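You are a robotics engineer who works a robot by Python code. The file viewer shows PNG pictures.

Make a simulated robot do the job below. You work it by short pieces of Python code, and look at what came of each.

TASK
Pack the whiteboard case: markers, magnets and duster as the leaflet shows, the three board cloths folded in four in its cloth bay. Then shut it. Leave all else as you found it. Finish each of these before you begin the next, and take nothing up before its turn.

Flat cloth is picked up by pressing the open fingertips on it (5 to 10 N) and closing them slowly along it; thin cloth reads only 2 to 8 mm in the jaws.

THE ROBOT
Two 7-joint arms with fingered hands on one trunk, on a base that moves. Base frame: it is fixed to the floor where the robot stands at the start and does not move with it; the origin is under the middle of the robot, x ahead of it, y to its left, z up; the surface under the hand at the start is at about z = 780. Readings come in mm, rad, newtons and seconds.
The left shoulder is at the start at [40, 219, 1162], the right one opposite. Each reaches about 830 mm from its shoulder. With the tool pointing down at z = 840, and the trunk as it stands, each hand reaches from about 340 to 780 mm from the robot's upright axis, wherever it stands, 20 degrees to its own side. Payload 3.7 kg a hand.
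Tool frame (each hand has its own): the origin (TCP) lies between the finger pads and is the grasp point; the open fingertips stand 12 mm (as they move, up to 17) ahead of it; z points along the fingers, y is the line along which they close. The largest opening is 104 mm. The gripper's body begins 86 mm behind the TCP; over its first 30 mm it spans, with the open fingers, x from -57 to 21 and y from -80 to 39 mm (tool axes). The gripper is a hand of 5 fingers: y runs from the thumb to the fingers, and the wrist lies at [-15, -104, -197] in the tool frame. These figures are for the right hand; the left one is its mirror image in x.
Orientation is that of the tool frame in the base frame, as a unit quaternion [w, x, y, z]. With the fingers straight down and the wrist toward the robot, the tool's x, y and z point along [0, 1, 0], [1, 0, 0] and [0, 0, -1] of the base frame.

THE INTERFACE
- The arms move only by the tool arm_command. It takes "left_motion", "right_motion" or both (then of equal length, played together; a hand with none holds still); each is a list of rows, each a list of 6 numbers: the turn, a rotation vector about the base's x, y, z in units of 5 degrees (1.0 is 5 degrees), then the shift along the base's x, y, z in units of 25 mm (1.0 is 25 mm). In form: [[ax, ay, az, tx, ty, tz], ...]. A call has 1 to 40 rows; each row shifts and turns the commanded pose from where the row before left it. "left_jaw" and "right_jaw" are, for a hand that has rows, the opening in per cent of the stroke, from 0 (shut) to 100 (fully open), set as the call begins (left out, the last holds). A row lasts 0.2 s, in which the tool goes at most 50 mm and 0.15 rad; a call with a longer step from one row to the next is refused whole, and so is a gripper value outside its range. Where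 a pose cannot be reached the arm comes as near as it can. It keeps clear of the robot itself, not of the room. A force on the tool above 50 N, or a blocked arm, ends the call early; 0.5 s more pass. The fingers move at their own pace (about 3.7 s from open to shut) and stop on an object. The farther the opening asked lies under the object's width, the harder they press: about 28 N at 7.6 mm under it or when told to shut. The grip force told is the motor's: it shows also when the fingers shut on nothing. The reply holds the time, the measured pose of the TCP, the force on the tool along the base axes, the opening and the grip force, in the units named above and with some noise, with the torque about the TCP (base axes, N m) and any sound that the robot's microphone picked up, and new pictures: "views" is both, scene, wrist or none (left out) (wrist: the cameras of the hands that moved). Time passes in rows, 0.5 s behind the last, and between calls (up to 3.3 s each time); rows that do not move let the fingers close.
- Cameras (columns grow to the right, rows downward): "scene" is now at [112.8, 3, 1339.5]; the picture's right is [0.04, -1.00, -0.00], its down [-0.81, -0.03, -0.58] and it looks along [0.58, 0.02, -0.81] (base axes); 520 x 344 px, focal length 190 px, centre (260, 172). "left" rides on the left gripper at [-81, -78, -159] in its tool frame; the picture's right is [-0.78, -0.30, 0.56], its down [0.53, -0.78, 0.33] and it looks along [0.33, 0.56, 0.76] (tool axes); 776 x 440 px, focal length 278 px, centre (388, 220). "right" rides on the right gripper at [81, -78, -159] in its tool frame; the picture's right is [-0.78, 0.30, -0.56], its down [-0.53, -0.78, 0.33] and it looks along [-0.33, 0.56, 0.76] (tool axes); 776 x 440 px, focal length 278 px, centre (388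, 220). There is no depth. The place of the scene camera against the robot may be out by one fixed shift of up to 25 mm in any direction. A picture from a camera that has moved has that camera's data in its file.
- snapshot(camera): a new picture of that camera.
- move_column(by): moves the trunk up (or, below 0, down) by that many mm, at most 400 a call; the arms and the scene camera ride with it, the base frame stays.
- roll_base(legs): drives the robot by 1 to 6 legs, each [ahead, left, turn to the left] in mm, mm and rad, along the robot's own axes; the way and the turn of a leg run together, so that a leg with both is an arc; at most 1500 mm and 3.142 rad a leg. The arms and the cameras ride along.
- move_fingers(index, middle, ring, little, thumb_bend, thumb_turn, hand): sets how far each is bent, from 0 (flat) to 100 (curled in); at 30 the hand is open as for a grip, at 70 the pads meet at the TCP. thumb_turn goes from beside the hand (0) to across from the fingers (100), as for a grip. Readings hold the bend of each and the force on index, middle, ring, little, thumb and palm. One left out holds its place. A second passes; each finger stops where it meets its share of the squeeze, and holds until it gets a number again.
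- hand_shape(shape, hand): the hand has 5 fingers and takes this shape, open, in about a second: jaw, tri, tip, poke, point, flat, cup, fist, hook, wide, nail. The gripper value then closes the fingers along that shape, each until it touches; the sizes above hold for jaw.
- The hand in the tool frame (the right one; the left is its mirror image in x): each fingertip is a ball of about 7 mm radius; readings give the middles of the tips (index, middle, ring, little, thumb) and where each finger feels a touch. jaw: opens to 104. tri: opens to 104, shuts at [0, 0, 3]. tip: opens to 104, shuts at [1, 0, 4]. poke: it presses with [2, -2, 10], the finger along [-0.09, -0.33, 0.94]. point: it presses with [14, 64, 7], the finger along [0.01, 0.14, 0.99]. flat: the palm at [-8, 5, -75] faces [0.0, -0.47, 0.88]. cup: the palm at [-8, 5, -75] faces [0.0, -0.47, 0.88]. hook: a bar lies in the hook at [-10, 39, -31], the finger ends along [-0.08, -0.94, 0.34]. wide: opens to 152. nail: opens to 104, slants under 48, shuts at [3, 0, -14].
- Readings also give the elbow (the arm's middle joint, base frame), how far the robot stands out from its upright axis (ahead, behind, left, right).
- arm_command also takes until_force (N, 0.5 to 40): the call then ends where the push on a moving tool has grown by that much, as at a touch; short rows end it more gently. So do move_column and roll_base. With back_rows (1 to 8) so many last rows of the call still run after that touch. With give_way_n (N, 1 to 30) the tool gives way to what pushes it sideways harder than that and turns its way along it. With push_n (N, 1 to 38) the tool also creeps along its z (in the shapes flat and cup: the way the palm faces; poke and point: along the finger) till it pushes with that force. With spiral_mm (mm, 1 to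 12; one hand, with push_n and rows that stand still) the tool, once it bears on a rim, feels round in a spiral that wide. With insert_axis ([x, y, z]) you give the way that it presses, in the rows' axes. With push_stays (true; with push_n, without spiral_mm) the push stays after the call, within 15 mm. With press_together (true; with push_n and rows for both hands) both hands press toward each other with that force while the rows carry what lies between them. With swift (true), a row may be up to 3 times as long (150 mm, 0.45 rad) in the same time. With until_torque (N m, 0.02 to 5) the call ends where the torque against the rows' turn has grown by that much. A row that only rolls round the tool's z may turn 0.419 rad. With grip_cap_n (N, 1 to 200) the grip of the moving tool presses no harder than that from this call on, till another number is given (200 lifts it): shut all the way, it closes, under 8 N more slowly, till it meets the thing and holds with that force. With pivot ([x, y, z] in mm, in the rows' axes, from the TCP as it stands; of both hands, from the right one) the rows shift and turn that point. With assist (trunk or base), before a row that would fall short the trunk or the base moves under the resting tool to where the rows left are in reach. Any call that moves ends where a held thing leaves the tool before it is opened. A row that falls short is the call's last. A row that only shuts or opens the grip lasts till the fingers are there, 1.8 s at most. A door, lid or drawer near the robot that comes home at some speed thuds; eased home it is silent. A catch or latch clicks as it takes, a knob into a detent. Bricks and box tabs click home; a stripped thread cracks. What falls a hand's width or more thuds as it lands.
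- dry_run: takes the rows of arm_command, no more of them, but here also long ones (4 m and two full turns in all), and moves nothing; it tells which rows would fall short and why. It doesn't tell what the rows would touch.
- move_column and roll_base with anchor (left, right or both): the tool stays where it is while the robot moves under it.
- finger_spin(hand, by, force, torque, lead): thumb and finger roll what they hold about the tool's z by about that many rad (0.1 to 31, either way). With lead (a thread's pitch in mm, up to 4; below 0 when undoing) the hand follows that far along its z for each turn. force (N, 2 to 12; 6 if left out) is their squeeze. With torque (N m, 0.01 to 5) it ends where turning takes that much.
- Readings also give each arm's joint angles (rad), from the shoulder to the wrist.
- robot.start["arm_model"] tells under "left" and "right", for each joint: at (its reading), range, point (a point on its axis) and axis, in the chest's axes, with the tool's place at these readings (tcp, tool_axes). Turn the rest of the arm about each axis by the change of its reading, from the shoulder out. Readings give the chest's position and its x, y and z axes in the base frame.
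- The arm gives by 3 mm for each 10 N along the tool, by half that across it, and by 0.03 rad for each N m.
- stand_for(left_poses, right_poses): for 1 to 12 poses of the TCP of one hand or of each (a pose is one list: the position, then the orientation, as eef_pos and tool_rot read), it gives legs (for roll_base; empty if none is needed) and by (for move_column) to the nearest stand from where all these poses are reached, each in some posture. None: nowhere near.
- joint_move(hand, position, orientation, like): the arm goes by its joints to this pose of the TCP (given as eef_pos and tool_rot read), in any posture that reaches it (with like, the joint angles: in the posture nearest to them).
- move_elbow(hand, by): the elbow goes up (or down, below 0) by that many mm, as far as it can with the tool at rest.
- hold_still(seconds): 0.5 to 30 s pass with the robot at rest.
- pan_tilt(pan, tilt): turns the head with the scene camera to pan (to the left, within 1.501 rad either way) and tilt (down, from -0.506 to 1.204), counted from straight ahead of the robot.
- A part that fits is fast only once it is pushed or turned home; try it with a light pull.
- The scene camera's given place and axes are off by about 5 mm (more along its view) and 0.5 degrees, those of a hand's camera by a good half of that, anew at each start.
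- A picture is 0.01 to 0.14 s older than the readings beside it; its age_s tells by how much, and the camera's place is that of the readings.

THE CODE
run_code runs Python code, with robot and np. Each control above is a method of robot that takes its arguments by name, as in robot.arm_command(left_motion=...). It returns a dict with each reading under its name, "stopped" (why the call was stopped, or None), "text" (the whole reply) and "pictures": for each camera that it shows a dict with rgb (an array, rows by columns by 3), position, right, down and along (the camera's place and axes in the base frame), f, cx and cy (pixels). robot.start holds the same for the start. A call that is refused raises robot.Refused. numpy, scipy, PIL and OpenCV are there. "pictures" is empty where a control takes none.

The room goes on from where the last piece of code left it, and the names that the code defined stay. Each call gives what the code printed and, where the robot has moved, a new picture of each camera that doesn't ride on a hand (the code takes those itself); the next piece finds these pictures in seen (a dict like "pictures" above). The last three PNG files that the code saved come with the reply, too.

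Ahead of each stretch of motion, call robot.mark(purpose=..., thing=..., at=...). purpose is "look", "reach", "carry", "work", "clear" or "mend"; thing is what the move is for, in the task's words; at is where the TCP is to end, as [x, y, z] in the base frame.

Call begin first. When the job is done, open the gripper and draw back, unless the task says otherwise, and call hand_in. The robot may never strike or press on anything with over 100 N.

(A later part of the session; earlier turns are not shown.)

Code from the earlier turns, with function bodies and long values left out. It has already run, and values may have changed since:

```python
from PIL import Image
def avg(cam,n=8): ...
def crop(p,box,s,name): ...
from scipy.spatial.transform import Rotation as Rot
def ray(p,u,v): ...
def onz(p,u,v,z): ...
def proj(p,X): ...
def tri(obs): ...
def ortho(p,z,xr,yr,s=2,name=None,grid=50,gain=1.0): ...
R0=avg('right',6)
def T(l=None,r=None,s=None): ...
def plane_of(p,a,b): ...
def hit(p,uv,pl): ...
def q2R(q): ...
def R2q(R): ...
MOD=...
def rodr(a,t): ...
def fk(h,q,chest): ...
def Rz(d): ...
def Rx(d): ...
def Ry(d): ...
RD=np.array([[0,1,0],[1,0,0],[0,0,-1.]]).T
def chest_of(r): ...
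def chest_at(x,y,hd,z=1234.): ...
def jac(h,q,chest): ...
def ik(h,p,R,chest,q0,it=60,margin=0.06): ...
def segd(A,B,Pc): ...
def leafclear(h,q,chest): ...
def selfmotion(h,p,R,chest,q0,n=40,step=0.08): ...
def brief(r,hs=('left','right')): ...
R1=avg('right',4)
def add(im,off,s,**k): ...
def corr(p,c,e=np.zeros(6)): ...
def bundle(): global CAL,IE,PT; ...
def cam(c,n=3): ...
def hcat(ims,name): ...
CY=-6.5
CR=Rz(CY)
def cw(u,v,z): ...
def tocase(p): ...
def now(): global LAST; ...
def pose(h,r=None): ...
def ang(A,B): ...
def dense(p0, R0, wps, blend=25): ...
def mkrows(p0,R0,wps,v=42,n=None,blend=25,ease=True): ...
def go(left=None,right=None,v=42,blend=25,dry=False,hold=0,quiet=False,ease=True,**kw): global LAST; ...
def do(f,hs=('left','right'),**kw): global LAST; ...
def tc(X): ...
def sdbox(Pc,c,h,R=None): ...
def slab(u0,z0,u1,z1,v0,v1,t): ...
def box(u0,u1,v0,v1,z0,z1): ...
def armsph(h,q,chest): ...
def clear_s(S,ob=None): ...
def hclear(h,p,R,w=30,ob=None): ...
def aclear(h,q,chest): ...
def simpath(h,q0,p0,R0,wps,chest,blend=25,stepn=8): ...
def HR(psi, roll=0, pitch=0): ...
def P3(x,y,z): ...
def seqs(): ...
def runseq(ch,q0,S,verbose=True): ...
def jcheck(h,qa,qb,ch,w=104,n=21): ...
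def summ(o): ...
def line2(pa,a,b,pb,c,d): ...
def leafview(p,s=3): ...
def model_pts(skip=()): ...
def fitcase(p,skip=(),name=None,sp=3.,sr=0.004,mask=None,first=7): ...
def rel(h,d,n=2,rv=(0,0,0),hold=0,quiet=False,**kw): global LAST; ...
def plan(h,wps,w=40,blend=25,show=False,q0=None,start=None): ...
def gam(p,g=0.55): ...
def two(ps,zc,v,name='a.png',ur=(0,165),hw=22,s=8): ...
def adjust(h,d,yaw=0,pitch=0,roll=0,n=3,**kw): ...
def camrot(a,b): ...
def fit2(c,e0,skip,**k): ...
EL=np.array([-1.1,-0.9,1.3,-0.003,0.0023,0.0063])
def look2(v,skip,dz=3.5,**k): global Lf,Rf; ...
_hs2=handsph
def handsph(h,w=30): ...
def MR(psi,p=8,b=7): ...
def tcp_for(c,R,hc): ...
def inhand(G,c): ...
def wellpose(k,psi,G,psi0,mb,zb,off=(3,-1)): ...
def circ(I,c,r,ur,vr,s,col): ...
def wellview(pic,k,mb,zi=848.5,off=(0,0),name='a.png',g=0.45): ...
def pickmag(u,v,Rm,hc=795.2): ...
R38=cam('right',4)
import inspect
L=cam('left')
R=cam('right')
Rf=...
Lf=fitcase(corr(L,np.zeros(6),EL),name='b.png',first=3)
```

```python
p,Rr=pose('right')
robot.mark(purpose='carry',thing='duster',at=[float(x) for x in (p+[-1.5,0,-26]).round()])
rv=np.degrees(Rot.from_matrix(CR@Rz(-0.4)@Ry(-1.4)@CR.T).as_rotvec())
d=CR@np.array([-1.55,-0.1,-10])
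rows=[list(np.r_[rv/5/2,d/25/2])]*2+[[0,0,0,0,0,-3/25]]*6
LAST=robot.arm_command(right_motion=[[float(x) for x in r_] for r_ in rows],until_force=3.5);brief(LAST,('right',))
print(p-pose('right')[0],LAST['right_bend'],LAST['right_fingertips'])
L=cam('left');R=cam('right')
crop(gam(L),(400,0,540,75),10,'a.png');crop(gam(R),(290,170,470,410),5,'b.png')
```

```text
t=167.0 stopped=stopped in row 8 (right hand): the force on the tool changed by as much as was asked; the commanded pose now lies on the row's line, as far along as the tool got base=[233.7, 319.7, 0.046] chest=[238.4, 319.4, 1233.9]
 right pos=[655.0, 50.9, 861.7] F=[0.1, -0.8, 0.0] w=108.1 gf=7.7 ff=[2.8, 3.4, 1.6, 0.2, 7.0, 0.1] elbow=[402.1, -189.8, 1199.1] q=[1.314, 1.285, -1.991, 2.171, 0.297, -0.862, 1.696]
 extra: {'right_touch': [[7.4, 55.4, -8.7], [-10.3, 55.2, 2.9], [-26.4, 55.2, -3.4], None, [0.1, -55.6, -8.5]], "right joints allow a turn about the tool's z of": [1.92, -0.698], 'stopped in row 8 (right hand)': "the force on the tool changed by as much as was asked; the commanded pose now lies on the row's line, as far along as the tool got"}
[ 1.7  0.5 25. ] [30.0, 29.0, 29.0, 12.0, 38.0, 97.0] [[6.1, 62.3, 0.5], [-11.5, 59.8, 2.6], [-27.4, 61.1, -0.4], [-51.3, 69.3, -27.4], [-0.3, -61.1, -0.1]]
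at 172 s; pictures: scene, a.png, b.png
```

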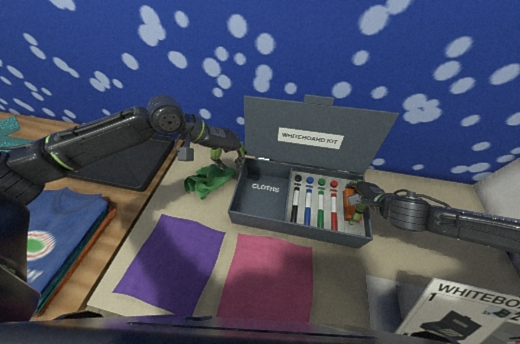

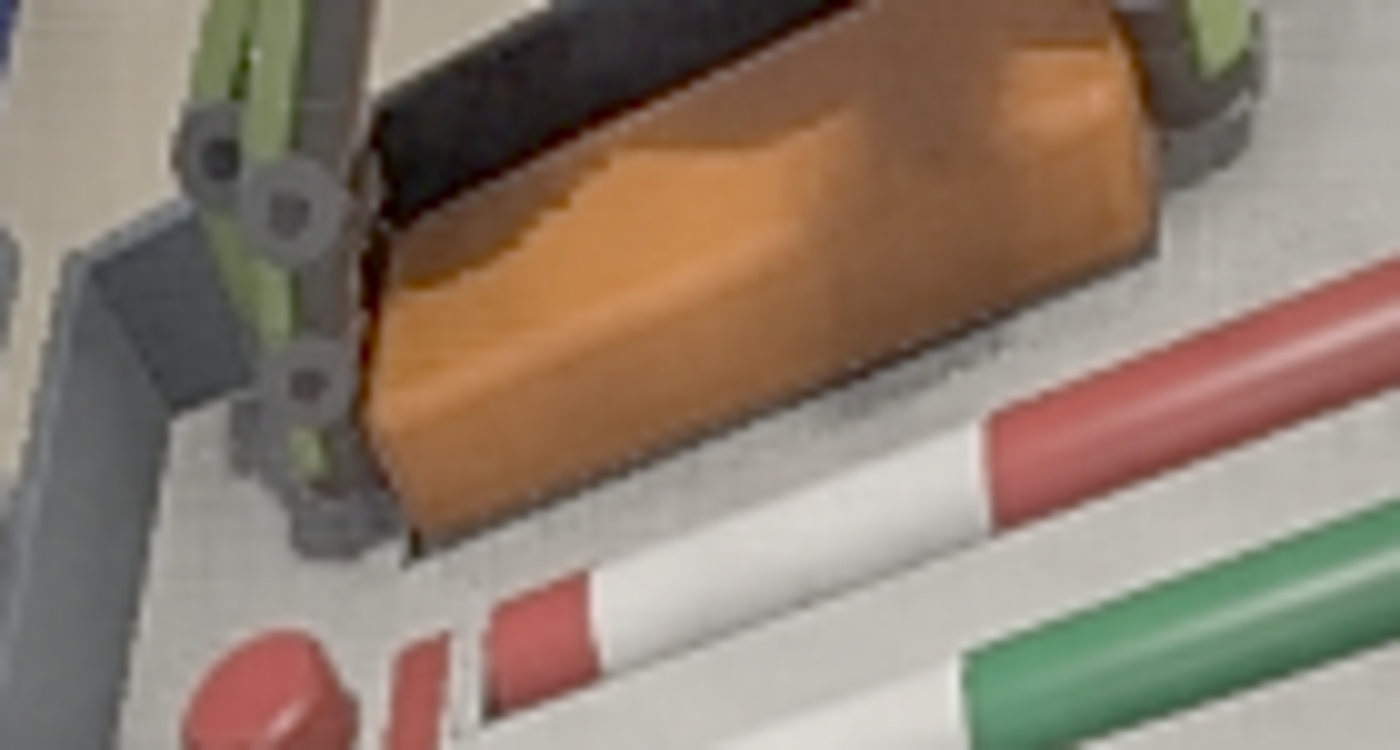

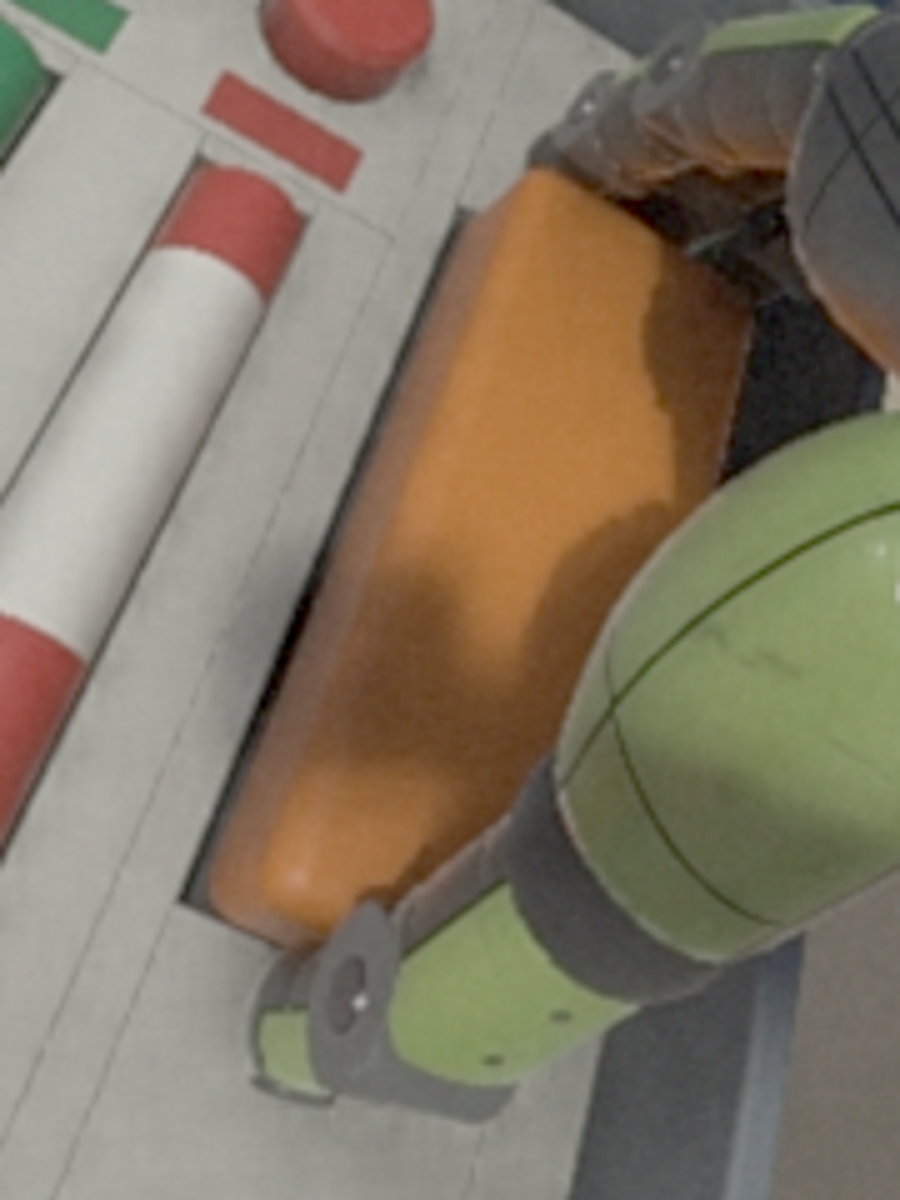

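```python
import os
print([f for f in os.listdir('.')])
print(robot.start['chest position'],robot.start['left_joint angles'],robot.start['right_joint angles'],robot.start['left_eef_pos'],robot.start['left_tool_rot'])
for h in('left','right'):print(MOD[h]['rng'].round(2).tolist())
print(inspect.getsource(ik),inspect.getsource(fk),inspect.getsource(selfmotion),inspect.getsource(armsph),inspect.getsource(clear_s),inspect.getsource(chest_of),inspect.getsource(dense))
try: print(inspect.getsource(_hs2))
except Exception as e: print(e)
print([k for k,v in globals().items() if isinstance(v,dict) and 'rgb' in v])
print(tc(np.r_[LAST['robot x, y, heading'][:2],0]))
```

```text
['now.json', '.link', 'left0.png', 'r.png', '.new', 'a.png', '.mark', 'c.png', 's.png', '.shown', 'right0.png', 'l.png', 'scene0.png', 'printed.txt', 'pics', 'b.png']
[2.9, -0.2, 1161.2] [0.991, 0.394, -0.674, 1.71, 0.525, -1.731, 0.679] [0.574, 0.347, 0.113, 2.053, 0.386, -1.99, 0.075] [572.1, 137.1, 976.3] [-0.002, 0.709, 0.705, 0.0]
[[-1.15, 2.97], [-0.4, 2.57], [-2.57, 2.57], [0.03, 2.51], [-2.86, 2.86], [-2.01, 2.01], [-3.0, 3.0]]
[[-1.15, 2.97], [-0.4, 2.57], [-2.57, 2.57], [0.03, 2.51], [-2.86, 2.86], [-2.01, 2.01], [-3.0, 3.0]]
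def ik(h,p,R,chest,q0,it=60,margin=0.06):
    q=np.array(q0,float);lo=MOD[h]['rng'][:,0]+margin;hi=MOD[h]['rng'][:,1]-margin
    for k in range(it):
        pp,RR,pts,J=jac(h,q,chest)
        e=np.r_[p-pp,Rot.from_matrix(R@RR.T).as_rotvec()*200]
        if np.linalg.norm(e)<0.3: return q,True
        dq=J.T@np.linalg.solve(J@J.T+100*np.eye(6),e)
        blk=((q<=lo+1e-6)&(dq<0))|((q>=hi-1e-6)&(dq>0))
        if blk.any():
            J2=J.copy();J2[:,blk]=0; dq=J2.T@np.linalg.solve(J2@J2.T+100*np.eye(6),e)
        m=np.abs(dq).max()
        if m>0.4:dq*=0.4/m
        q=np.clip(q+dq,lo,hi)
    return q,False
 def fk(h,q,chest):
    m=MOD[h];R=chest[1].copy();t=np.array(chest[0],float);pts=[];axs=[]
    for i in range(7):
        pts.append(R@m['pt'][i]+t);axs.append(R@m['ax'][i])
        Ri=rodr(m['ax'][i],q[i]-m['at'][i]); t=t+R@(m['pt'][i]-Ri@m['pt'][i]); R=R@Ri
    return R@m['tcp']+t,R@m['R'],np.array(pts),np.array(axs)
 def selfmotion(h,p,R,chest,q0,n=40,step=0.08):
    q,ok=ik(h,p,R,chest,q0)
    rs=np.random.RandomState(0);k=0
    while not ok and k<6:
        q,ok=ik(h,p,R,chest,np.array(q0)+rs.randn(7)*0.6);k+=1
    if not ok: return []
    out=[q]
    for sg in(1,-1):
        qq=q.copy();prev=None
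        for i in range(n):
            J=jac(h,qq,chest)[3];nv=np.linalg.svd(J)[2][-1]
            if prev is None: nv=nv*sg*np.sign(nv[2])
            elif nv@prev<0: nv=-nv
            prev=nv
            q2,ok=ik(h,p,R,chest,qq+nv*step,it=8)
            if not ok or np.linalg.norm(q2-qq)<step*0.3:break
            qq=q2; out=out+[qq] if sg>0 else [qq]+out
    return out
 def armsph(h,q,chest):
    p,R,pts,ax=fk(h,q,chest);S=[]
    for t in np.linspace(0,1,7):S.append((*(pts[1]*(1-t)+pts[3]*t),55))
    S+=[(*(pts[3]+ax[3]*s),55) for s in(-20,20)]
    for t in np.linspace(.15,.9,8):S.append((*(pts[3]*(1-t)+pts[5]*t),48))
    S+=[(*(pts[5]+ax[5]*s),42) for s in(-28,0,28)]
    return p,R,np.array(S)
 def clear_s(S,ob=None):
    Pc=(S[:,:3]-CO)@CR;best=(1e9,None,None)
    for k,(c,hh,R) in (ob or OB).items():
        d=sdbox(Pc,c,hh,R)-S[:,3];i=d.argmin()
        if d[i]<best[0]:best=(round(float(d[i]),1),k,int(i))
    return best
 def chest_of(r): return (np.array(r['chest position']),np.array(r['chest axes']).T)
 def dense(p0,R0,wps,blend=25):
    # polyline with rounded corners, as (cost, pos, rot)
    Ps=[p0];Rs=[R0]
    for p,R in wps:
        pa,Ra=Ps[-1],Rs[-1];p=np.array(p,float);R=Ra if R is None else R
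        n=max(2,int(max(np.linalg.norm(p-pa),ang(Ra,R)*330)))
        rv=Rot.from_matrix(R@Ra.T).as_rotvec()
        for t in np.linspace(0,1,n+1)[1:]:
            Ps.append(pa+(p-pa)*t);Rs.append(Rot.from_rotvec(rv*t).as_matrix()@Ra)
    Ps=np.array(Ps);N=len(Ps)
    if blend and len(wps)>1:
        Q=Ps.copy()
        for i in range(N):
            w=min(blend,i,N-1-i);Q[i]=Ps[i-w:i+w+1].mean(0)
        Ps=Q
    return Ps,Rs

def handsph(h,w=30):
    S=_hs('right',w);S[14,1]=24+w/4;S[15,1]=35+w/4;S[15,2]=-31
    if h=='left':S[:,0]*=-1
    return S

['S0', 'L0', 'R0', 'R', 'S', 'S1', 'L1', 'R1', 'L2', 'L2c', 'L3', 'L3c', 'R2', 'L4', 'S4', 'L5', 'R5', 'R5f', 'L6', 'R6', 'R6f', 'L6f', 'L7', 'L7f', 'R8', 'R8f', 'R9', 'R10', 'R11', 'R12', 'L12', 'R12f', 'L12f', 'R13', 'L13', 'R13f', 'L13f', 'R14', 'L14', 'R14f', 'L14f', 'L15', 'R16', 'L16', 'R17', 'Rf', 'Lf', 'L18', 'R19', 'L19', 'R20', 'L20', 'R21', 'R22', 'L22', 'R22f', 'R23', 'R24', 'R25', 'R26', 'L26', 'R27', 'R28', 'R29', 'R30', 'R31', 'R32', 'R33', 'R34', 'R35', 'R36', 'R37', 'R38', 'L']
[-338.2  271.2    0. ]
at 172 s; pictures: none, as the robot has not moved
```

```python
hcat([Image.fromarray(gam(p)['rgb']) for p in (R0,R1)],'a.png')
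S=cam('scene',5)
I=ortho(tocase(gam(S)),781,(-330,340),(0,780),1.6,'b.png',grid=50)
I=ortho(tocase(gam(Lf)),781,(-330,340),(0,780),1.6,'c.png',grid=50)
print(os.listdir('pics')[:20])
```

```text
['213_right.png', '147_right.json', '136_right.png', '001_scene.png', '371_right.json', '308_scene.json', '312_left.png', '273_left.json', '544_left.json', '266_left.png', '090_scene.png', '257_scene.png', '265_left.png', '486_scene.json', '422_right.png', '390_left.json', '403_right.json', '139_right.png', '540_scene.png', '233_left.json']
at 176 s; pictures: a.png, b.png, c.png
```

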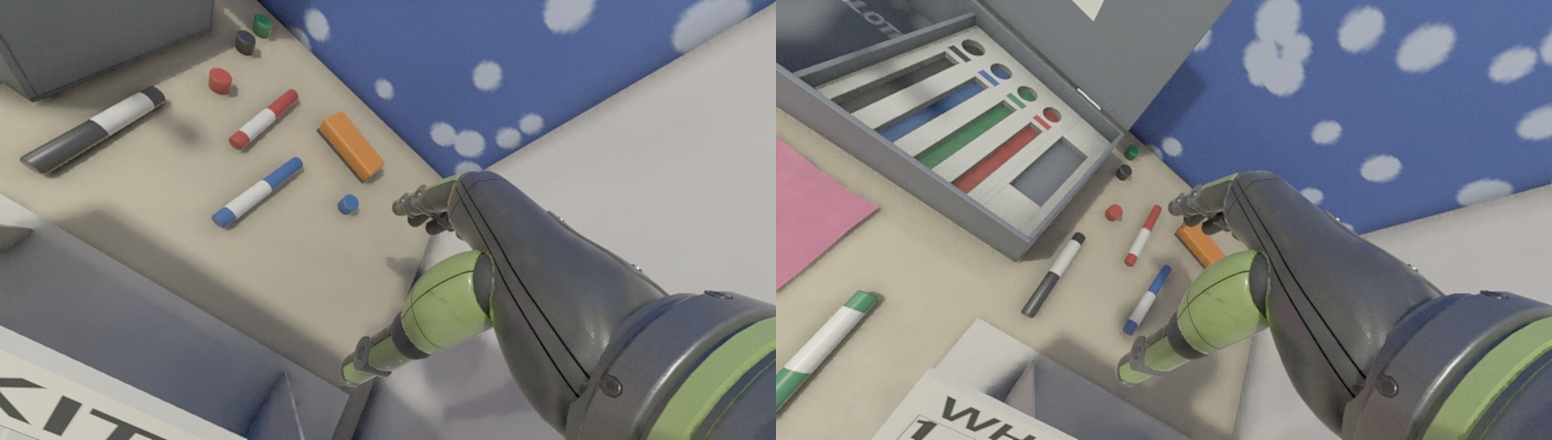

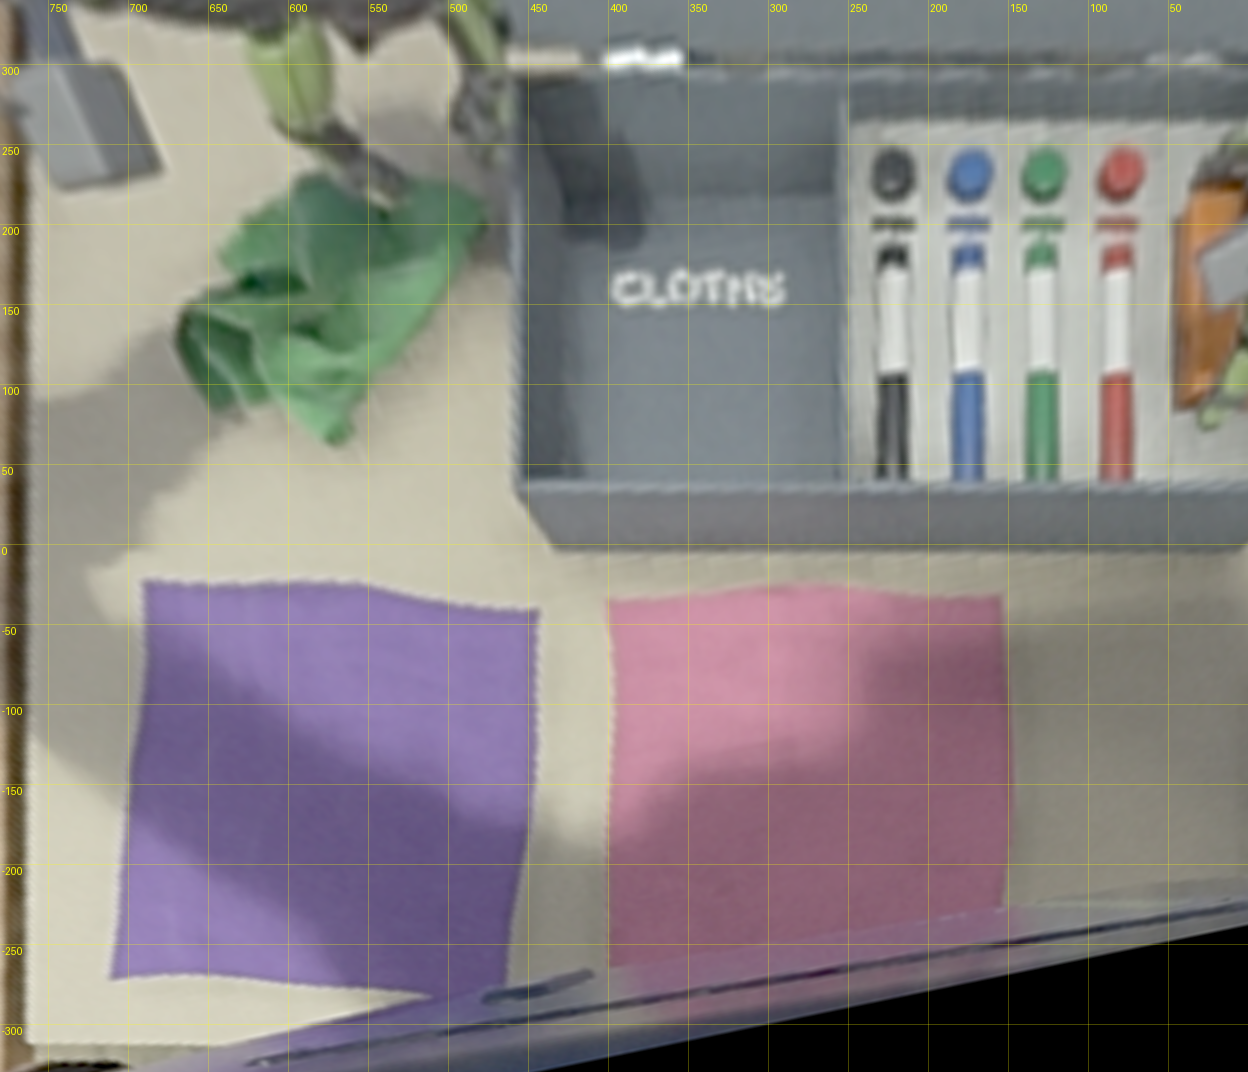

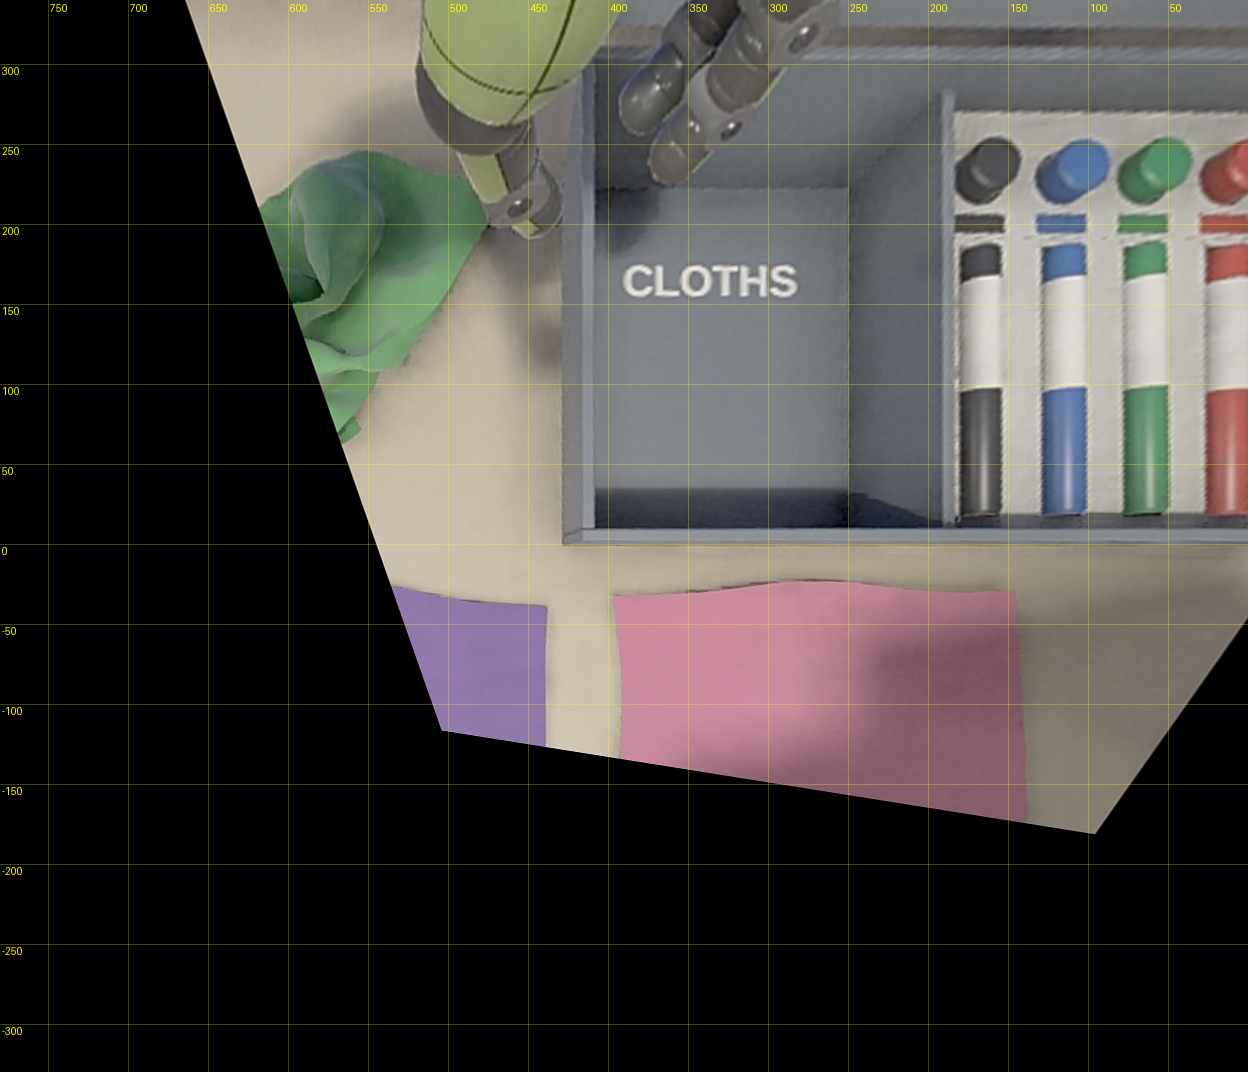

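```python
def CRm(yaw=0,roll=0,pitch=0):
    # case-frame yaw; roll>0: top leans to the right of the hand's own heading; pitch>0: top leans back toward the wrist
    return CR@Rz(yaw)@Rx(roll)@Ry(-pitch)@RD
def chest_c(u,v,hd=0,z=1200):
    p=cw(u,v,z);return (p,Rz(CY+hd if abs(CY)>1 else np.degrees(CY)+hd))
print(CY)
def seq(h,poses,ch,q0,show=True):
    q=np.array(q0);out=[]
    for i in range(1,len(poses)):
        Q,ok=simpath(h,q,poses[i-1][0],poses[i-1][1],[poses[i]],ch,blend=0,stepn=15);q=Q[-1]
        lim=np.minimum(Q-MOD[h]['rng'][:,0],MOD[h]['rng'][:,1]-Q)
        el=ch[1].T@(fk(h,q,ch)[2][3]-ch[0]);wr=ch[1].T@(fk(h,q,ch)[2][5]-ch[0])
        if show:print('  ',h,tc(poses[i][0]).round(),'fail',sum(not o for o in ok),'lim %.2f j%d'%(lim.min(),lim.min(0).argmin()+1),q.round(2).tolist(),'el',el.round(),'wr',wr.round(),min(aclear(h,x,ch) for x in Q),hclear(h,*poses[i],30))
    return q
for su,cz in((-540,1234),(-560,1180),(-600,1180)):
    ch=chest_c(su,275,0,cz);print(su,cz)
    ch0=chest_of(LAST)
    for h,vv,rl in(('left',375,-8),('right',175,8)):
        q0=np.array(LAST[h+'_joint angles']);p0,R0_=fk(h,q0,ch)[:2]
        P=[(p0,R0_),(cw(-155,vv,860),CRm(0,rl)),(cw(-155,vv,793),CRm(0,rl)),(cw(-200,vv,935),CRm(0,rl)),(cw(-70,vv,815),CRm(0,rl))]
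        if h=='left':P+=[(cw(-110,300,880),CRm(-60)),(cw(-125,275,795),CRm(-90)),(cw(-125,275,940),CRm(-70)),(cw(-50,336,1030),CRm(-10)),(cw(40,336,1020),CRm(0)),(cw(40,336,915),CRm(0)),(cw(160,336,815),CRm(0))]
        seq(h,P,ch,q0)
```

```text
-6.5
-540 1234
   left [-155.  375.  860.] fail 0 lim 0.31 j4 [0.72, 0.76, -1.33, 2.2, 0.26, -1.36, 1.45] el [ 201.  425. -178.] wr [ 280.  142. -181.] (261.1, 'front', 17) (103.1, 'front', 15)
   left [-155.  375.  793.] fail 0 lim 0.31 j4 [0.62, 0.73, -1.39, 2.03, 0.12, -1.2, 1.49] el [ 186.  416. -200.] wr [ 280.  142. -248.] (226.0, 'front', 17) (102.5, 'front', 15)
   left [-200.  375.  935.] fail 0 lim 0.04 j4 [0.78, 0.78, -1.27, 2.48, 0.37, -1.63, 1.49] el [ 211.  429. -164.] wr [ 235.  142. -106.] (226.0, 'front', 17) (169.7, 'front', 15)
   left [-70. 375. 815.] fail 0 lim 0.04 j4 [0.76, 0.65, -1.31, 1.82, 0.33, -1.12, 1.33] el [ 224.  397. -186.] wr [ 365.  142. -226.] (169.1, 'front', 17) (17.5, 'front', 15)
   left [-110.  300.  880.] fail 0 lim 0.64 j4 [1.14, 0.63, -1.56, 1.85, 1.01, -0.81, 0.28] el [ 281.  391. -109.] wr [ 391.  123. -157.] (169.1, 'front', 17) (66.7, 'front', 21)
   left [-125.  275.  795.] fail 0 lim 0.66 j4 [1.08, 0.46, -1.66, 1.49, 1.56, -0.69, -0.7] el [ 294.  344. -139.] wr [ 430.  104. -242.] (94.3, 'front', 17) (67.0, 'front', 9)
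   left [-125.  275.  940.] fail 0 lim 0.61 j4 [1.32, 0.6, -1.59, 1.9, 1.24, -0.84, 0.13] el [303. 381. -67.] wr [393. 103. -97.] (94.3, 'front', 17) (117.3, 'front', 19)
   left [ -50.  336. 1030.] fail 0 lim 0.52 j4 [1.45, 0.58, -1.45, 1.96, 0.89, -1.42, 1.22] el [312. 376. -31.] wr [390.  94.  -7.] (245.5, 'front', 17) (143.6, 'front', 19)
   left [  40.  336. 1020.] fail 0 lim 0.56 j4 [1.45, 0.42, -1.46, 1.56, 0.87, -1.36, 1.17] el [333. 332. -33.] wr [475.  76. -17.] (292.7, 'front', 19) (132.2, 'front', 13)
   left [ 40. 336. 915.] fail 0 lim 0.64 j6 [1.28, 0.4, -1.55, 1.48, 0.7, -1.2, 1.25] el [325. 325. -84.] wr [ 475.   76. -122.] (192.5, 'front', 19) (28.8, 'front', 13)
   left [160. 336. 815.] fail 2 lim 0.01 j4 [1.18, -0.22, -1.46, 0.04, 1.06, -0.58, 0.47] el [ 320.  131. -113.] wr [ 586.   73. -223.] (87.2, 'front', 19) (6.5, 'back', 15)
   right [-155.  175.  860.] fail 0 lim 0.28 j4 [1.24, 0.74, -1.93, 2.2, 0.32, -1.24, 1.86] el [ 268. -419.  -85.] wr [ 280. -142. -181.] (67.7, 'leaf', 19) (103.1, 'front', 15)
   right [-155.  175.  793.] fail 0 lim 0.31 j4 [1.11, 0.69, -1.97, 2.03, 0.16, -1.14, 1.92] el [ 263. -406. -121.] wr [ 280. -142. -248.] (79.4, 'leaf', 13) (102.5, 'front', 15)
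   right [-200.  175.  935.] fail 0 lim 0.04 j4 [1.35, 0.79, -1.85, 2.48, 0.46, -1.46, 1.88] el [ 268. -430.  -57.] wr [ 236. -142. -106.] (79.4, 'leaf', 13) (117.8, 'leaf', 9)
   right [-70. 175. 815.] fail 0 lim 0.04 j4 [1.22, 0.64, -1.9, 1.82, 0.39, -0.98, 1.75] el [ 284. -393.  -97.] wr [ 365. -142. -226.] (43.6, 'leaf', 13) (17.5, 'front', 15)
-560 1180
   left [-155.  375.  860.] fail 0 lim 0.27 j4 [0.9, 0.77, -1.32, 2.24, 0.44, -1.43, 1.44] el [ 229.  426. -146.] wr [ 300.  142. -127.] (233.5, 'lwall', 17) (103.1, 'front', 15)
   left [-155.  375.  793.] fail 0 lim 0.27 j4 [0.78, 0.75, -1.4, 2.11, 0.28, -1.28, 1.47] el [ 213.  422. -170.] wr [ 300.  142. -194.] (226.0, 'lwall', 17) (102.5, 'front', 15)
   left [-200.  375.  935.] fail 0 lim 0.03 j4 [1.0, 0.77, -1.22, 2.48, 0.61, -1.69, 1.51] el [ 244.  427. -123.] wr [255. 142. -52.] (226.0, 'lwall', 17) (169.7, 'front', 15)
   left [-70. 375. 815.] fail 0 lim 0.03 j4 [0.91, 0.67, -1.31, 1.86, 0.47, -1.19, 1.3] el [ 247.  401. -156.] wr [ 385.  142. -172.] (169.1, 'lwall', 17) (17.5, 'front', 15)
   left [-110.  300.  880.] fail 0 lim 0.61 j4 [1.22, 0.63, -1.47, 1.85, 1.14, -0.91, 0.21] el [290. 390. -90.] wr [ 411.  123. -103.] (169.1, 'lwall', 17) (66.7, 'front', 21)
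   left [-125.  275.  795.] fail 0 lim 0.66 j4 [1.11, 0.48, -1.53, 1.53, 1.56, -0.84, -0.67] el [ 298.  348. -128.] wr [ 450.  105. -188.] (94.2, 'front', 17) (67.0, 'front', 9)
   left [-125.  275.  940.] fail 0 lim 0.65 j4 [1.36, 0.58, -1.45, 1.86, 1.37, -0.98, 0.06] el [308. 377. -55.] wr [413. 103. -43.] (94.2, 'front', 17) (117.3, 'front', 19)
   left [ -50.  336. 1030.] fail 0 lim 0.55 j6 [1.55, 0.55, -1.4, 1.87, 1.02, -1.45, 1.13] el [318. 369.  -1.] wr [410.  94.  47.] (244.5, 'front', 17) (143.6, 'front', 19)
   left [  40.  336. 1020.] fail 0 lim 0.55 j6 [1.55, 0.39, -1.43, 1.46, 0.97, -1.39, 1.08] el [338. 321.  -2.] wr [495.  76.  37.] (293.2, 'front', 19) (132.2, 'front', 13)
   left [ 40. 336. 915.] fail 0 lim 0.62 j6 [1.38, 0.39, -1.51, 1.44, 0.82, -1.24, 1.16] el [334. 321. -54.] wr [495.  76. -68.] (192.8, 'front', 19) (28.8, 'front', 13)
   left [160. 336. 815.] fail 2 lim 0.01 j4 [1.27, -0.24, -1.43, 0.04, 1.11, -0.66, 0.39] el [329. 126. -85.] wr [ 603.   64. -168.] (88.4, 'front', 19) (6.5, 'back', 15)
   right [-155.  175.  860.] fail 0 lim 0.25 j4 [1.39, 0.76, -1.87, 2.24, 0.51, -1.25, 1.79] el [ 275. -424.  -49.] wr [ 301. -142. -127.] (58.6, 'leaf', 19) (103.1, 'front', 15)
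   right [-155.  175.  793.] fail 0 lim 0.27 j4 [1.24, 0.72, -1.94, 2.11, 0.33, -1.17, 1.84] el [ 273. -414.  -86.] wr [ 300. -142. -194.] (78.6, 'leaf', 13) (102.5, 'front', 15)
   right [-200.  175.  935.] fail 0 lim 0.03 j4 [1.53, 0.8, -1.77, 2.48, 0.7, -1.44, 1.83] el [ 272. -433.  -13.] wr [ 256. -142.  -52.] (78.6, 'leaf', 13) (117.8, 'leaf', 9)
   right [-70. 175. 815.] fail 0 lim 0.03 j4 [1.34, 0.66, -1.86, 1.87, 0.55, -1.01, 1.65] el [ 291. -399.  -65.] wr [ 385. -142. -172.] (43.1, 'leaf', 13) (17.5, 'front', 15)
-600 1180
   left [-155.  375.  860.] fail 0 lim 0.41 j4 [0.95, 0.74, -1.31, 2.1, 0.5, -1.35, 1.38] el [ 242.  418. -140.] wr [ 340.  142. -127.] (251.7, 'front', 17) (103.1, 'front', 15)
   left [-155.  375.  793.] fail 0 lim 0.41 j4 [0.84, 0.71, -1.37, 1.98, 0.35, -1.21, 1.41] el [ 228.  412. -166.] wr [ 340.  142. -194.] (226.0, 'lwall', 17) (102.5, 'front', 15)
   left [-200.  375.  935.] fail 0 lim 0.17 j4 [1.05, 0.76, -1.22, 2.34, 0.65, -1.59, 1.44] el [ 250.  426. -114.] wr [295. 142. -52.] (226.0, 'lwall', 17) (169.7, 'front', 15)
   left [-70. 375. 815.] fail 0 lim 0.17 j4 [0.96, 0.61, -1.31, 1.71, 0.53, -1.12, 1.22] el [ 262.  386. -150.] wr [ 425.  142. -172.] (169.0, 'front', 17) (17.5, 'front', 15)
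   left [-110.  300.  880.] fail 0 lim 0.77 j4 [1.23, 0.57, -1.44, 1.68, 1.25, -0.9, 0.06] el [300. 374. -89.] wr [ 451.  123. -103.] (169.0, 'front', 17) (66.7, 'front', 21)
   left [-125.  275.  795.] fail 0 lim 0.81 j2 [1.1, 0.4, -1.45, 1.34, 1.63, -0.91, -0.82] el [ 306.  326. -132.] wr [ 490.  105. -188.] (94.7, 'front', 17) (67.0, 'front', 9)
   left [-125.  275.  940.] fail 0 lim 0.81 j2 [1.35, 0.53, -1.42, 1.69, 1.44, -0.99, -0.09] el [315. 362. -57.] wr [453. 103. -43.] (94.7, 'front', 17) (117.3, 'front', 19)
   left [ -50.  336. 1030.] fail 0 lim 0.62 j6 [1.56, 0.5, -1.41, 1.7, 1.03, -1.38, 1.03] el [325. 355.   1.] wr [450.  94.  47.] (242.8, 'front', 17) (143.6, 'front', 19)
   left [  40.  336. 1020.] fail 0 lim 0.62 j6 [1.56, 0.31, -1.43, 1.24, 1.0, -1.31, 0.96] el [346. 297.   1.] wr [535.  76.  37.] (293.8, 'front', 19) (132.2, 'front', 13)
   left [ 40. 336. 915.] fail 0 lim 0.69 j6 [1.4, 0.3, -1.51, 1.22, 0.86, -1.16, 1.04] el [341. 296. -51.] wr [535.  76. -68.] (193.2, 'front', 19) (28.8, 'front', 13)
   left [160. 336. 815.] fail 5 lim 0.01 j4 [1.33, -0.0, -2.03, 0.44, 1.48, -0.62, 0.73] el [343. 201. -83.] wr [ 597.  103. -193.] (58.0, 'front', 19) (6.5, 'back', 15)
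   right [-155.  175.  860.] fail 0 lim 0.32 j4 [1.42, 0.73, -1.87, 2.1, 0.58, -1.16, 1.72] el [ 282. -417.  -41.] wr [ 341. -142. -127.] (85.4, 'gus1', 19) (103.1, 'front', 15)
   right [-155.  175.  793.] fail 0 lim 0.41 j4 [1.28, 0.69, -1.92, 1.98, 0.41, -1.07, 1.78] el [ 282. -406.  -79.] wr [ 340. -142. -194.] (90.0, 'leaf', 14) (102.5, 'front', 15)
   right [-200.  175.  935.] fail 0 lim 0.17 j4 [1.56, 0.79, -1.78, 2.34, 0.75, -1.33, 1.74] el [ 274. -431.   -5.] wr [ 296. -142.  -52.] (90.0, 'leaf', 14) (117.8, 'leaf', 9)
   right [-70. 175. 815.] fail 0 lim 0.17 j4 [1.36, 0.61, -1.86, 1.71, 0.64, -0.92, 1.57] el [ 302. -384.  -60.] wr [ 425. -142. -172.] (54.3, 'leaf', 14) (17.5, 'front', 15)
at 176 s; pictures: none, as the robot has not moved
```

```python
for su,sv,cz in((-525,425,1200),):
    ch=chest_c(su,sv,0,cz);print(su,cz)
    for h,vv,rl in(('left',375,-8),('right',175,8)):
        q0=np.array(LAST[h+'_joint angles']);p0,R0_=fk(h,q0,ch)[:2]
        P=[(p0,R0_),(cw(-155,vv,860),CRm(0,rl)),(cw(-155,vv,793),CRm(0,rl)),(cw(-55,vv,935),CRm(0,rl)),(cw(-175,vv,815),CRm(0,rl,8))]
        if h=='right':P+=[(cw(-110,240,880),CRm(60)),(cw(-112,275,795),CRm(90)),(cw(-112,275,940),CRm(70)),(cw(-50,336,1030),CRm(10)),(cw(45,336,1020),CRm(0)),(cw(45,336,915),CRm(0)),(cw(155,336,815),CRm(0)),(cw(100,336,950),CRm(0))]
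        P+=[(cw(-155,vv+300,860),CRm(0,rl)),(cw(-155,vv+300,793),CRm(0,rl)),(cw(-55,vv+300,935),CRm(0,rl)),(cw(-175,vv+300,815),CRm(0,rl,8))]
        if h=='right':P+=[(cw(-110,540,880),CRm(60)),(cw(-112,575,795),CRm(90)),(cw(-112,575,940),CRm(70)),(cw(-50,336,1030),CRm(10))]
        seq(h,P,ch,q0)
def PQ(p,R): return [float(x) for x in np.r_[p,R2q(R)]]
print(robot.stand_for(left_poses=[PQ(cw(-155,375,793),CRm(0,-8)),PQ(cw(-175,675,815),CRm(0,-8,8))],right_poses=[PQ(cw(-155,175,793),CRm(0,8)),PQ(cw(-175,475,815),CRm(0,8,8))])['text'])
```

```text
-525 1200
   left [-155.  375.  860.] fail 0 lim 0.31 j6 [0.86, 0.26, -1.44, 2.04, 0.25, -1.69, 1.58] el [ 275.  281. -201.] wr [ 265.   -8. -147.] (257.5, 'front', 17) (103.1, 'front', 15)
   left [-155.  375.  793.] fail 0 lim 0.31 j6 [0.77, 0.27, -1.53, 1.9, 0.14, -1.53, 1.62] el [ 255.  286. -221.] wr [ 265.   -8. -214.] (226.2, 'front', 17) (102.5, 'front', 15)
   left [-55. 375. 935.] fail 0 lim 0.39 j6 [1.07, 0.23, -1.26, 1.82, 0.5, -1.62, 1.4] el [ 315.  272. -145.] wr [365.  -8. -72.] (223.9, 'front', 17) (54.6, 'front', 19)
   left [-175.  375.  815.] fail 0 lim 0.34 j6 [0.77, 0.26, -1.62, 2.02, -0.04, -1.66, 1.71] el [ 254.  281. -224.] wr [ 219.  -10. -208.] (242.2, 'front', 16) (127.2, 'front', 15)
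   left [-155.  675.  860.] fail 0 lim 0.15 j4 [0.94, 1.34, -1.51, 2.32, 0.45, -0.92, 1.4] el [112. 524. -53.] wr [ 265.  292. -147.] (272.8, 'lwall', 17) (262.8, 'lwall', 14)
   left [-155.  675.  793.] fail 0 lim 0.19 j4 [0.81, 1.25, -1.56, 2.17, 0.23, -0.82, 1.51] el [124. 514. -83.] wr [ 265.  292. -214.] (355.3, 'lwall', 17) (262.3, 'lwall', 14)
   left [-55. 675. 935.] fail 0 lim 0.33 j4 [1.22, 1.19, -1.42, 2.08, 0.89, -1.01, 1.1] el [167. 507. -43.] wr [365. 292. -72.] (355.0, 'front', 17) (239.7, 'lwall', 18)
   left [-175.  675.  815.] fail 0 lim 0.21 j4 [0.72, 1.32, -1.58, 2.3, -0.09, -0.88, 1.72] el [102. 522. -72.] wr [ 219.  290. -208.] (362.3, 'front', 19) (274.9, 'front', 14)
   right [-155.  175.  860.] fail 0 lim 0.19 j4 [1.39, 1.32, -2.0, 2.32, 0.4, -0.86, 1.53] el [ 129. -522.  -25.] wr [ 265. -292. -147.] (102.2, 'leaf', 16) (103.1, 'front', 15)
   right [-155.  175.  793.] fail 0 lim 0.19 j4 [1.21, 1.22, -2.03, 2.17, 0.16, -0.79, 1.71] el [ 153. -510.  -52.] wr [ 266. -292. -214.] (111.8, 'leaf', 15) (102.5, 'front', 15)
   right [-55. 175. 935.] fail 0 lim 0.34 j4 [1.67, 1.17, -1.94, 2.08, 0.9, -0.87, 1.24] el [ 178. -504.    7.] wr [ 365. -292.  -72.] (105.8, 'leaf', 15) (54.6, 'front', 19)
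   right [-175.  175.  815.] fail 0 lim 0.21 j4 [1.15, 1.3, -2.06, 2.3, -0.15, -0.9, 1.88] el [ 128. -519.  -49.] wr [ 219. -290. -208.] (110.1, 'leaf', 15) (111.7, 'leaf', 3)
   right [-110.  240.  880.] fail 0 lim 0.01 j3 [1.95, 0.91, -2.52, 1.99, 1.68, -0.25, -0.2] el [ 233. -461.   62.] wr [ 376. -283. -123.] (93.6, 'leaf', 19) (66.7, 'front', 21)
   right [-112.  275.  795.] fail 0 lim 0.04 j3 [1.42, 0.8, -2.07, 1.65, 2.14, -0.57, -1.2] el [ 266. -435.  -43.] wr [ 428. -254. -208.] (60.8, 'leaf', 12) (54.0, 'front', 9)
   right [-112.  275.  940.] fail 0 lim 0.28 j3 [1.96, 0.92, -2.29, 2.01, 1.91, -0.5, -0.44] el [ 230. -463.   65.] wr [ 391. -253.  -63.] (60.8, 'leaf', 12) (105.9, 'front', 19)
   right [ -50.  336. 1030.] fail 0 lim 0.11 j3 [2.19, 0.53, -2.22, 2.05, 1.21, -0.9, 1.49] el [ 273. -366.  154.] wr [ 375. -122.   27.] (137.2, 'leaf', 14) (143.6, 'front', 19)
   right [  45.  336. 1020.] fail 0 lim 0.35 j3 [2.06, 0.38, -2.22, 1.65, 1.32, -0.89, 1.4] el [ 307. -322.  133.] wr [ 465. -104.   17.] (248.0, 'leaf', 7) (132.7, 'front', 13)
   right [ 45. 336. 915.] fail 0 lim 0.27 j3 [1.86, 0.34, -2.29, 1.61, 1.06, -0.81, 1.62] el [ 333. -309.   75.] wr [ 466. -104.  -88.] (190.2, 'front', 17) (30.7, 'front', 13)
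   right [155. 336. 815.] fail 0 lim 0.26 j3 [1.46, 0.08, -2.25, 0.76, 1.38, -0.57, 1.06] el [ 351. -230.  -46.] wr [ 575. -104. -188.] (80.1, 'front', 17) (11.5, 'back', 15)
   right [100. 336. 950.] fail 0 lim 0.29 j3 [1.87, 0.28, -2.26, 1.36, 1.3, -0.76, 1.32] el [ 337. -291.   79.] wr [ 520. -104.  -53.] (80.1, 'front', 17) (92.4, 'front', 13)
   right [-155.  475.  860.] fail 0 lim 0.29 j3 [1.67, 0.04, -2.2, 2.04, 0.7, -1.26, 2.39] el [ 354. -215.   22.] wr [ 266.    8. -147.] (204.4, 'front', 17) (108.0, 'front', 15)
   right [-155.  475.  793.] fail 0 lim 0.26 j3 [1.52, -0.0, -2.3, 1.91, 0.55, -1.22, 2.43] el [ 353. -203.  -29.] wr [ 265.    8. -214.] (193.5, 'leaf', 7) (107.5, 'lwall', 15)
   right [-55. 475. 935.] fail 0 lim 0.26 j3 [1.86, 0.12, -2.13, 1.83, 0.98, -1.02, 2.04] el [ 343. -241.   83.] wr [365.   8. -72.] (193.5, 'leaf', 7) (66.2, 'front', 19)
   right [-175.  475.  815.] fail 0 lim 0.24 j3 [1.53, -0.08, -2.33, 2.02, 0.48, -1.45, 2.58] el [ 351. -178.  -26.] wr [ 219.   10. -208.] (215.5, 'leaf', 7) (131.1, 'front', 15)
   right [-110.  540.  880.] fail 0 lim 0.08 j3 [1.98, -0.16, -2.49, 1.71, 0.51, -0.21, 1.86] el [ 328. -155.  111.] wr [ 376.   17. -123.] (196.8, 'lwall', 17) (119.7, 'front', 23)
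   right [-112.  575.  795.] fail 0 lim 0.02 j3 [1.66, -0.25, -2.55, 1.27, 0.24, 0.23, 1.59] el [ 342. -129.   12.] wr [ 428.   46. -208.] (96.5, 'front', 17) (106.9, 'lwall', 0)
   right [-112.  575.  940.] fail 0 lim 0.02 j3 [2.16, -0.27, -2.5, 1.63, 0.5, 0.06, 1.91] el [ 297. -123.  157.] wr [391.  47. -63.] (96.5, 'front', 17) (176.3, 'front', 13)
   right [ -50.  336. 1030.] fail 0 lim 0.01 j3 [2.44, 0.29, -2.56, 2.05, 1.27, -0.56, 1.66] el [ 248. -298.  225.] wr [ 375. -122.   27.] (235.6, 'lwall', 17) (143.6, 'front', 19)
legs: [[-75.0, 75.0, 0.0]]
by: 0.0
at 176 s; pictures: scene
```

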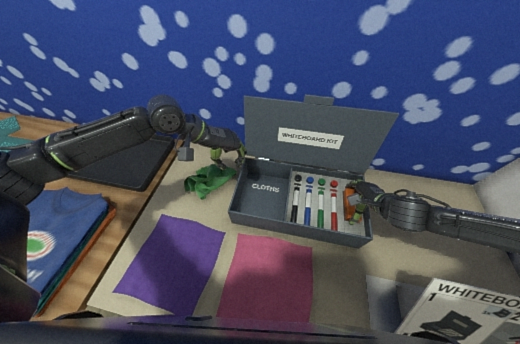

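```python
p,Rr=pose('right')
tgt=cw(85,90,975)
robot.mark(purpose='clear',thing='duster',at=[float(x) for x in tgt.round()])
r=do('move_fingers',('right',),index=20,middle=20,ring=20,thumb_bend=26,hand='right')
print(r['right_bend'],r['right_fingertips'])
```

```text
t=178.4 stopped=None base=[233.7, 319.7, 0.046] chest=[237.5, 319.8, 1234.1]
 right pos=[654.1, 51.6, 861.3] F=[-2.4, -0.3, 1.9] w=119.3 gf=1.0 ff=[0.0, 0.1, 0.0, 0.0, 2.7, 0.1] elbow=[401.9, -190.1, 1200.0] q=[1.316, 1.285, -1.991, 2.168, 0.307, -0.852, 1.684]
 extra: {'left_mean force': [0.14, 0.31, -0.25], 'right_mean force': [-0.71, -0.45, 0.59], 'right_touch': [None, None, None, None, [-1.4, -51.5, -10.1]]}
[20.0, 20.0, 20.0, 0.0, 21.0, 100.0] [[7.6, 72.5, -2.8], [-10.7, 76.4, 0.7], [-28.5, 74.3, -4.7], [-53.8, 76.5, -38.2], [-1.8, -61.9, -0.5]]
at 178 s; pictures: scene
```

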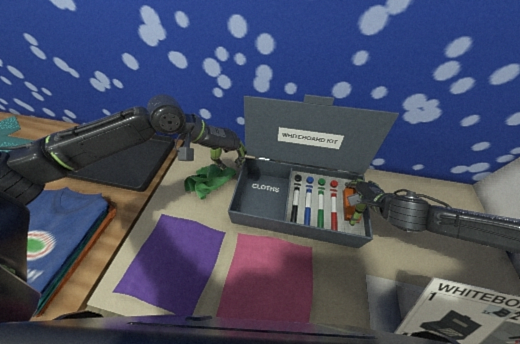

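```python
p,Rr=pose('right')
wps=[(p+CR@[-6,0,2],Rr),(p+CR@[-6,0,45],Rr),(tgt,CRm(0,8))]
plan('right',wps,w=120,blend=4)
r=go(right=wps,v=22,blend=4)
print(r['right_bend'],r['right_fingertips'])
L=cam('left');R=cam('right')
crop(gam(L),(400,0,570,110),8,'a.png');Image.fromarray(gam(R)['rgb']).resize((1552,880),Image.BICUBIC).save('r.png')
```

```text
right fail 0 arm (48.8, 'leaf', 17) hand (7.4, 'rwall', 21) @0/14 lim 0.09 j4 jump 0.04 min|q6| 0.85 q [1.57, 1.33, -1.87, 2.43, 0.7, -1.13, 1.54] elbow [ 396. -195. 1229.]
t=180.5 stopped=None base=[233.7, 319.7, 0.046] chest=[238.2, 319.7, 1234.0]
 right pos=[634.6, 91.5, 974.6] F=[0.0, -0.3, 0.0] w=114.8 gf=0.2 ff=[0.0, 0.0, 0.0, 0.0, 0.0, 0.1] elbow=[394.2, -195.9, 1225.2] q=[1.525, 1.335, -1.82, 2.44, 0.682, -1.145, 1.534]
 extra: {"right joints allow a turn about the tool's z of": [1.571, -4.189]}
[19.0, 20.0, 20.0, 0.0, 33.0, 100.0] [[7.9, 73.9, -3.8], [-10.7, 76.4, 0.7], [-28.5, 74.3, -4.7], [-53.1, 75.8, -36.1], [-1.2, -56.4, 1.5]]
at 181 s; pictures: scene, a.png, r.png
```

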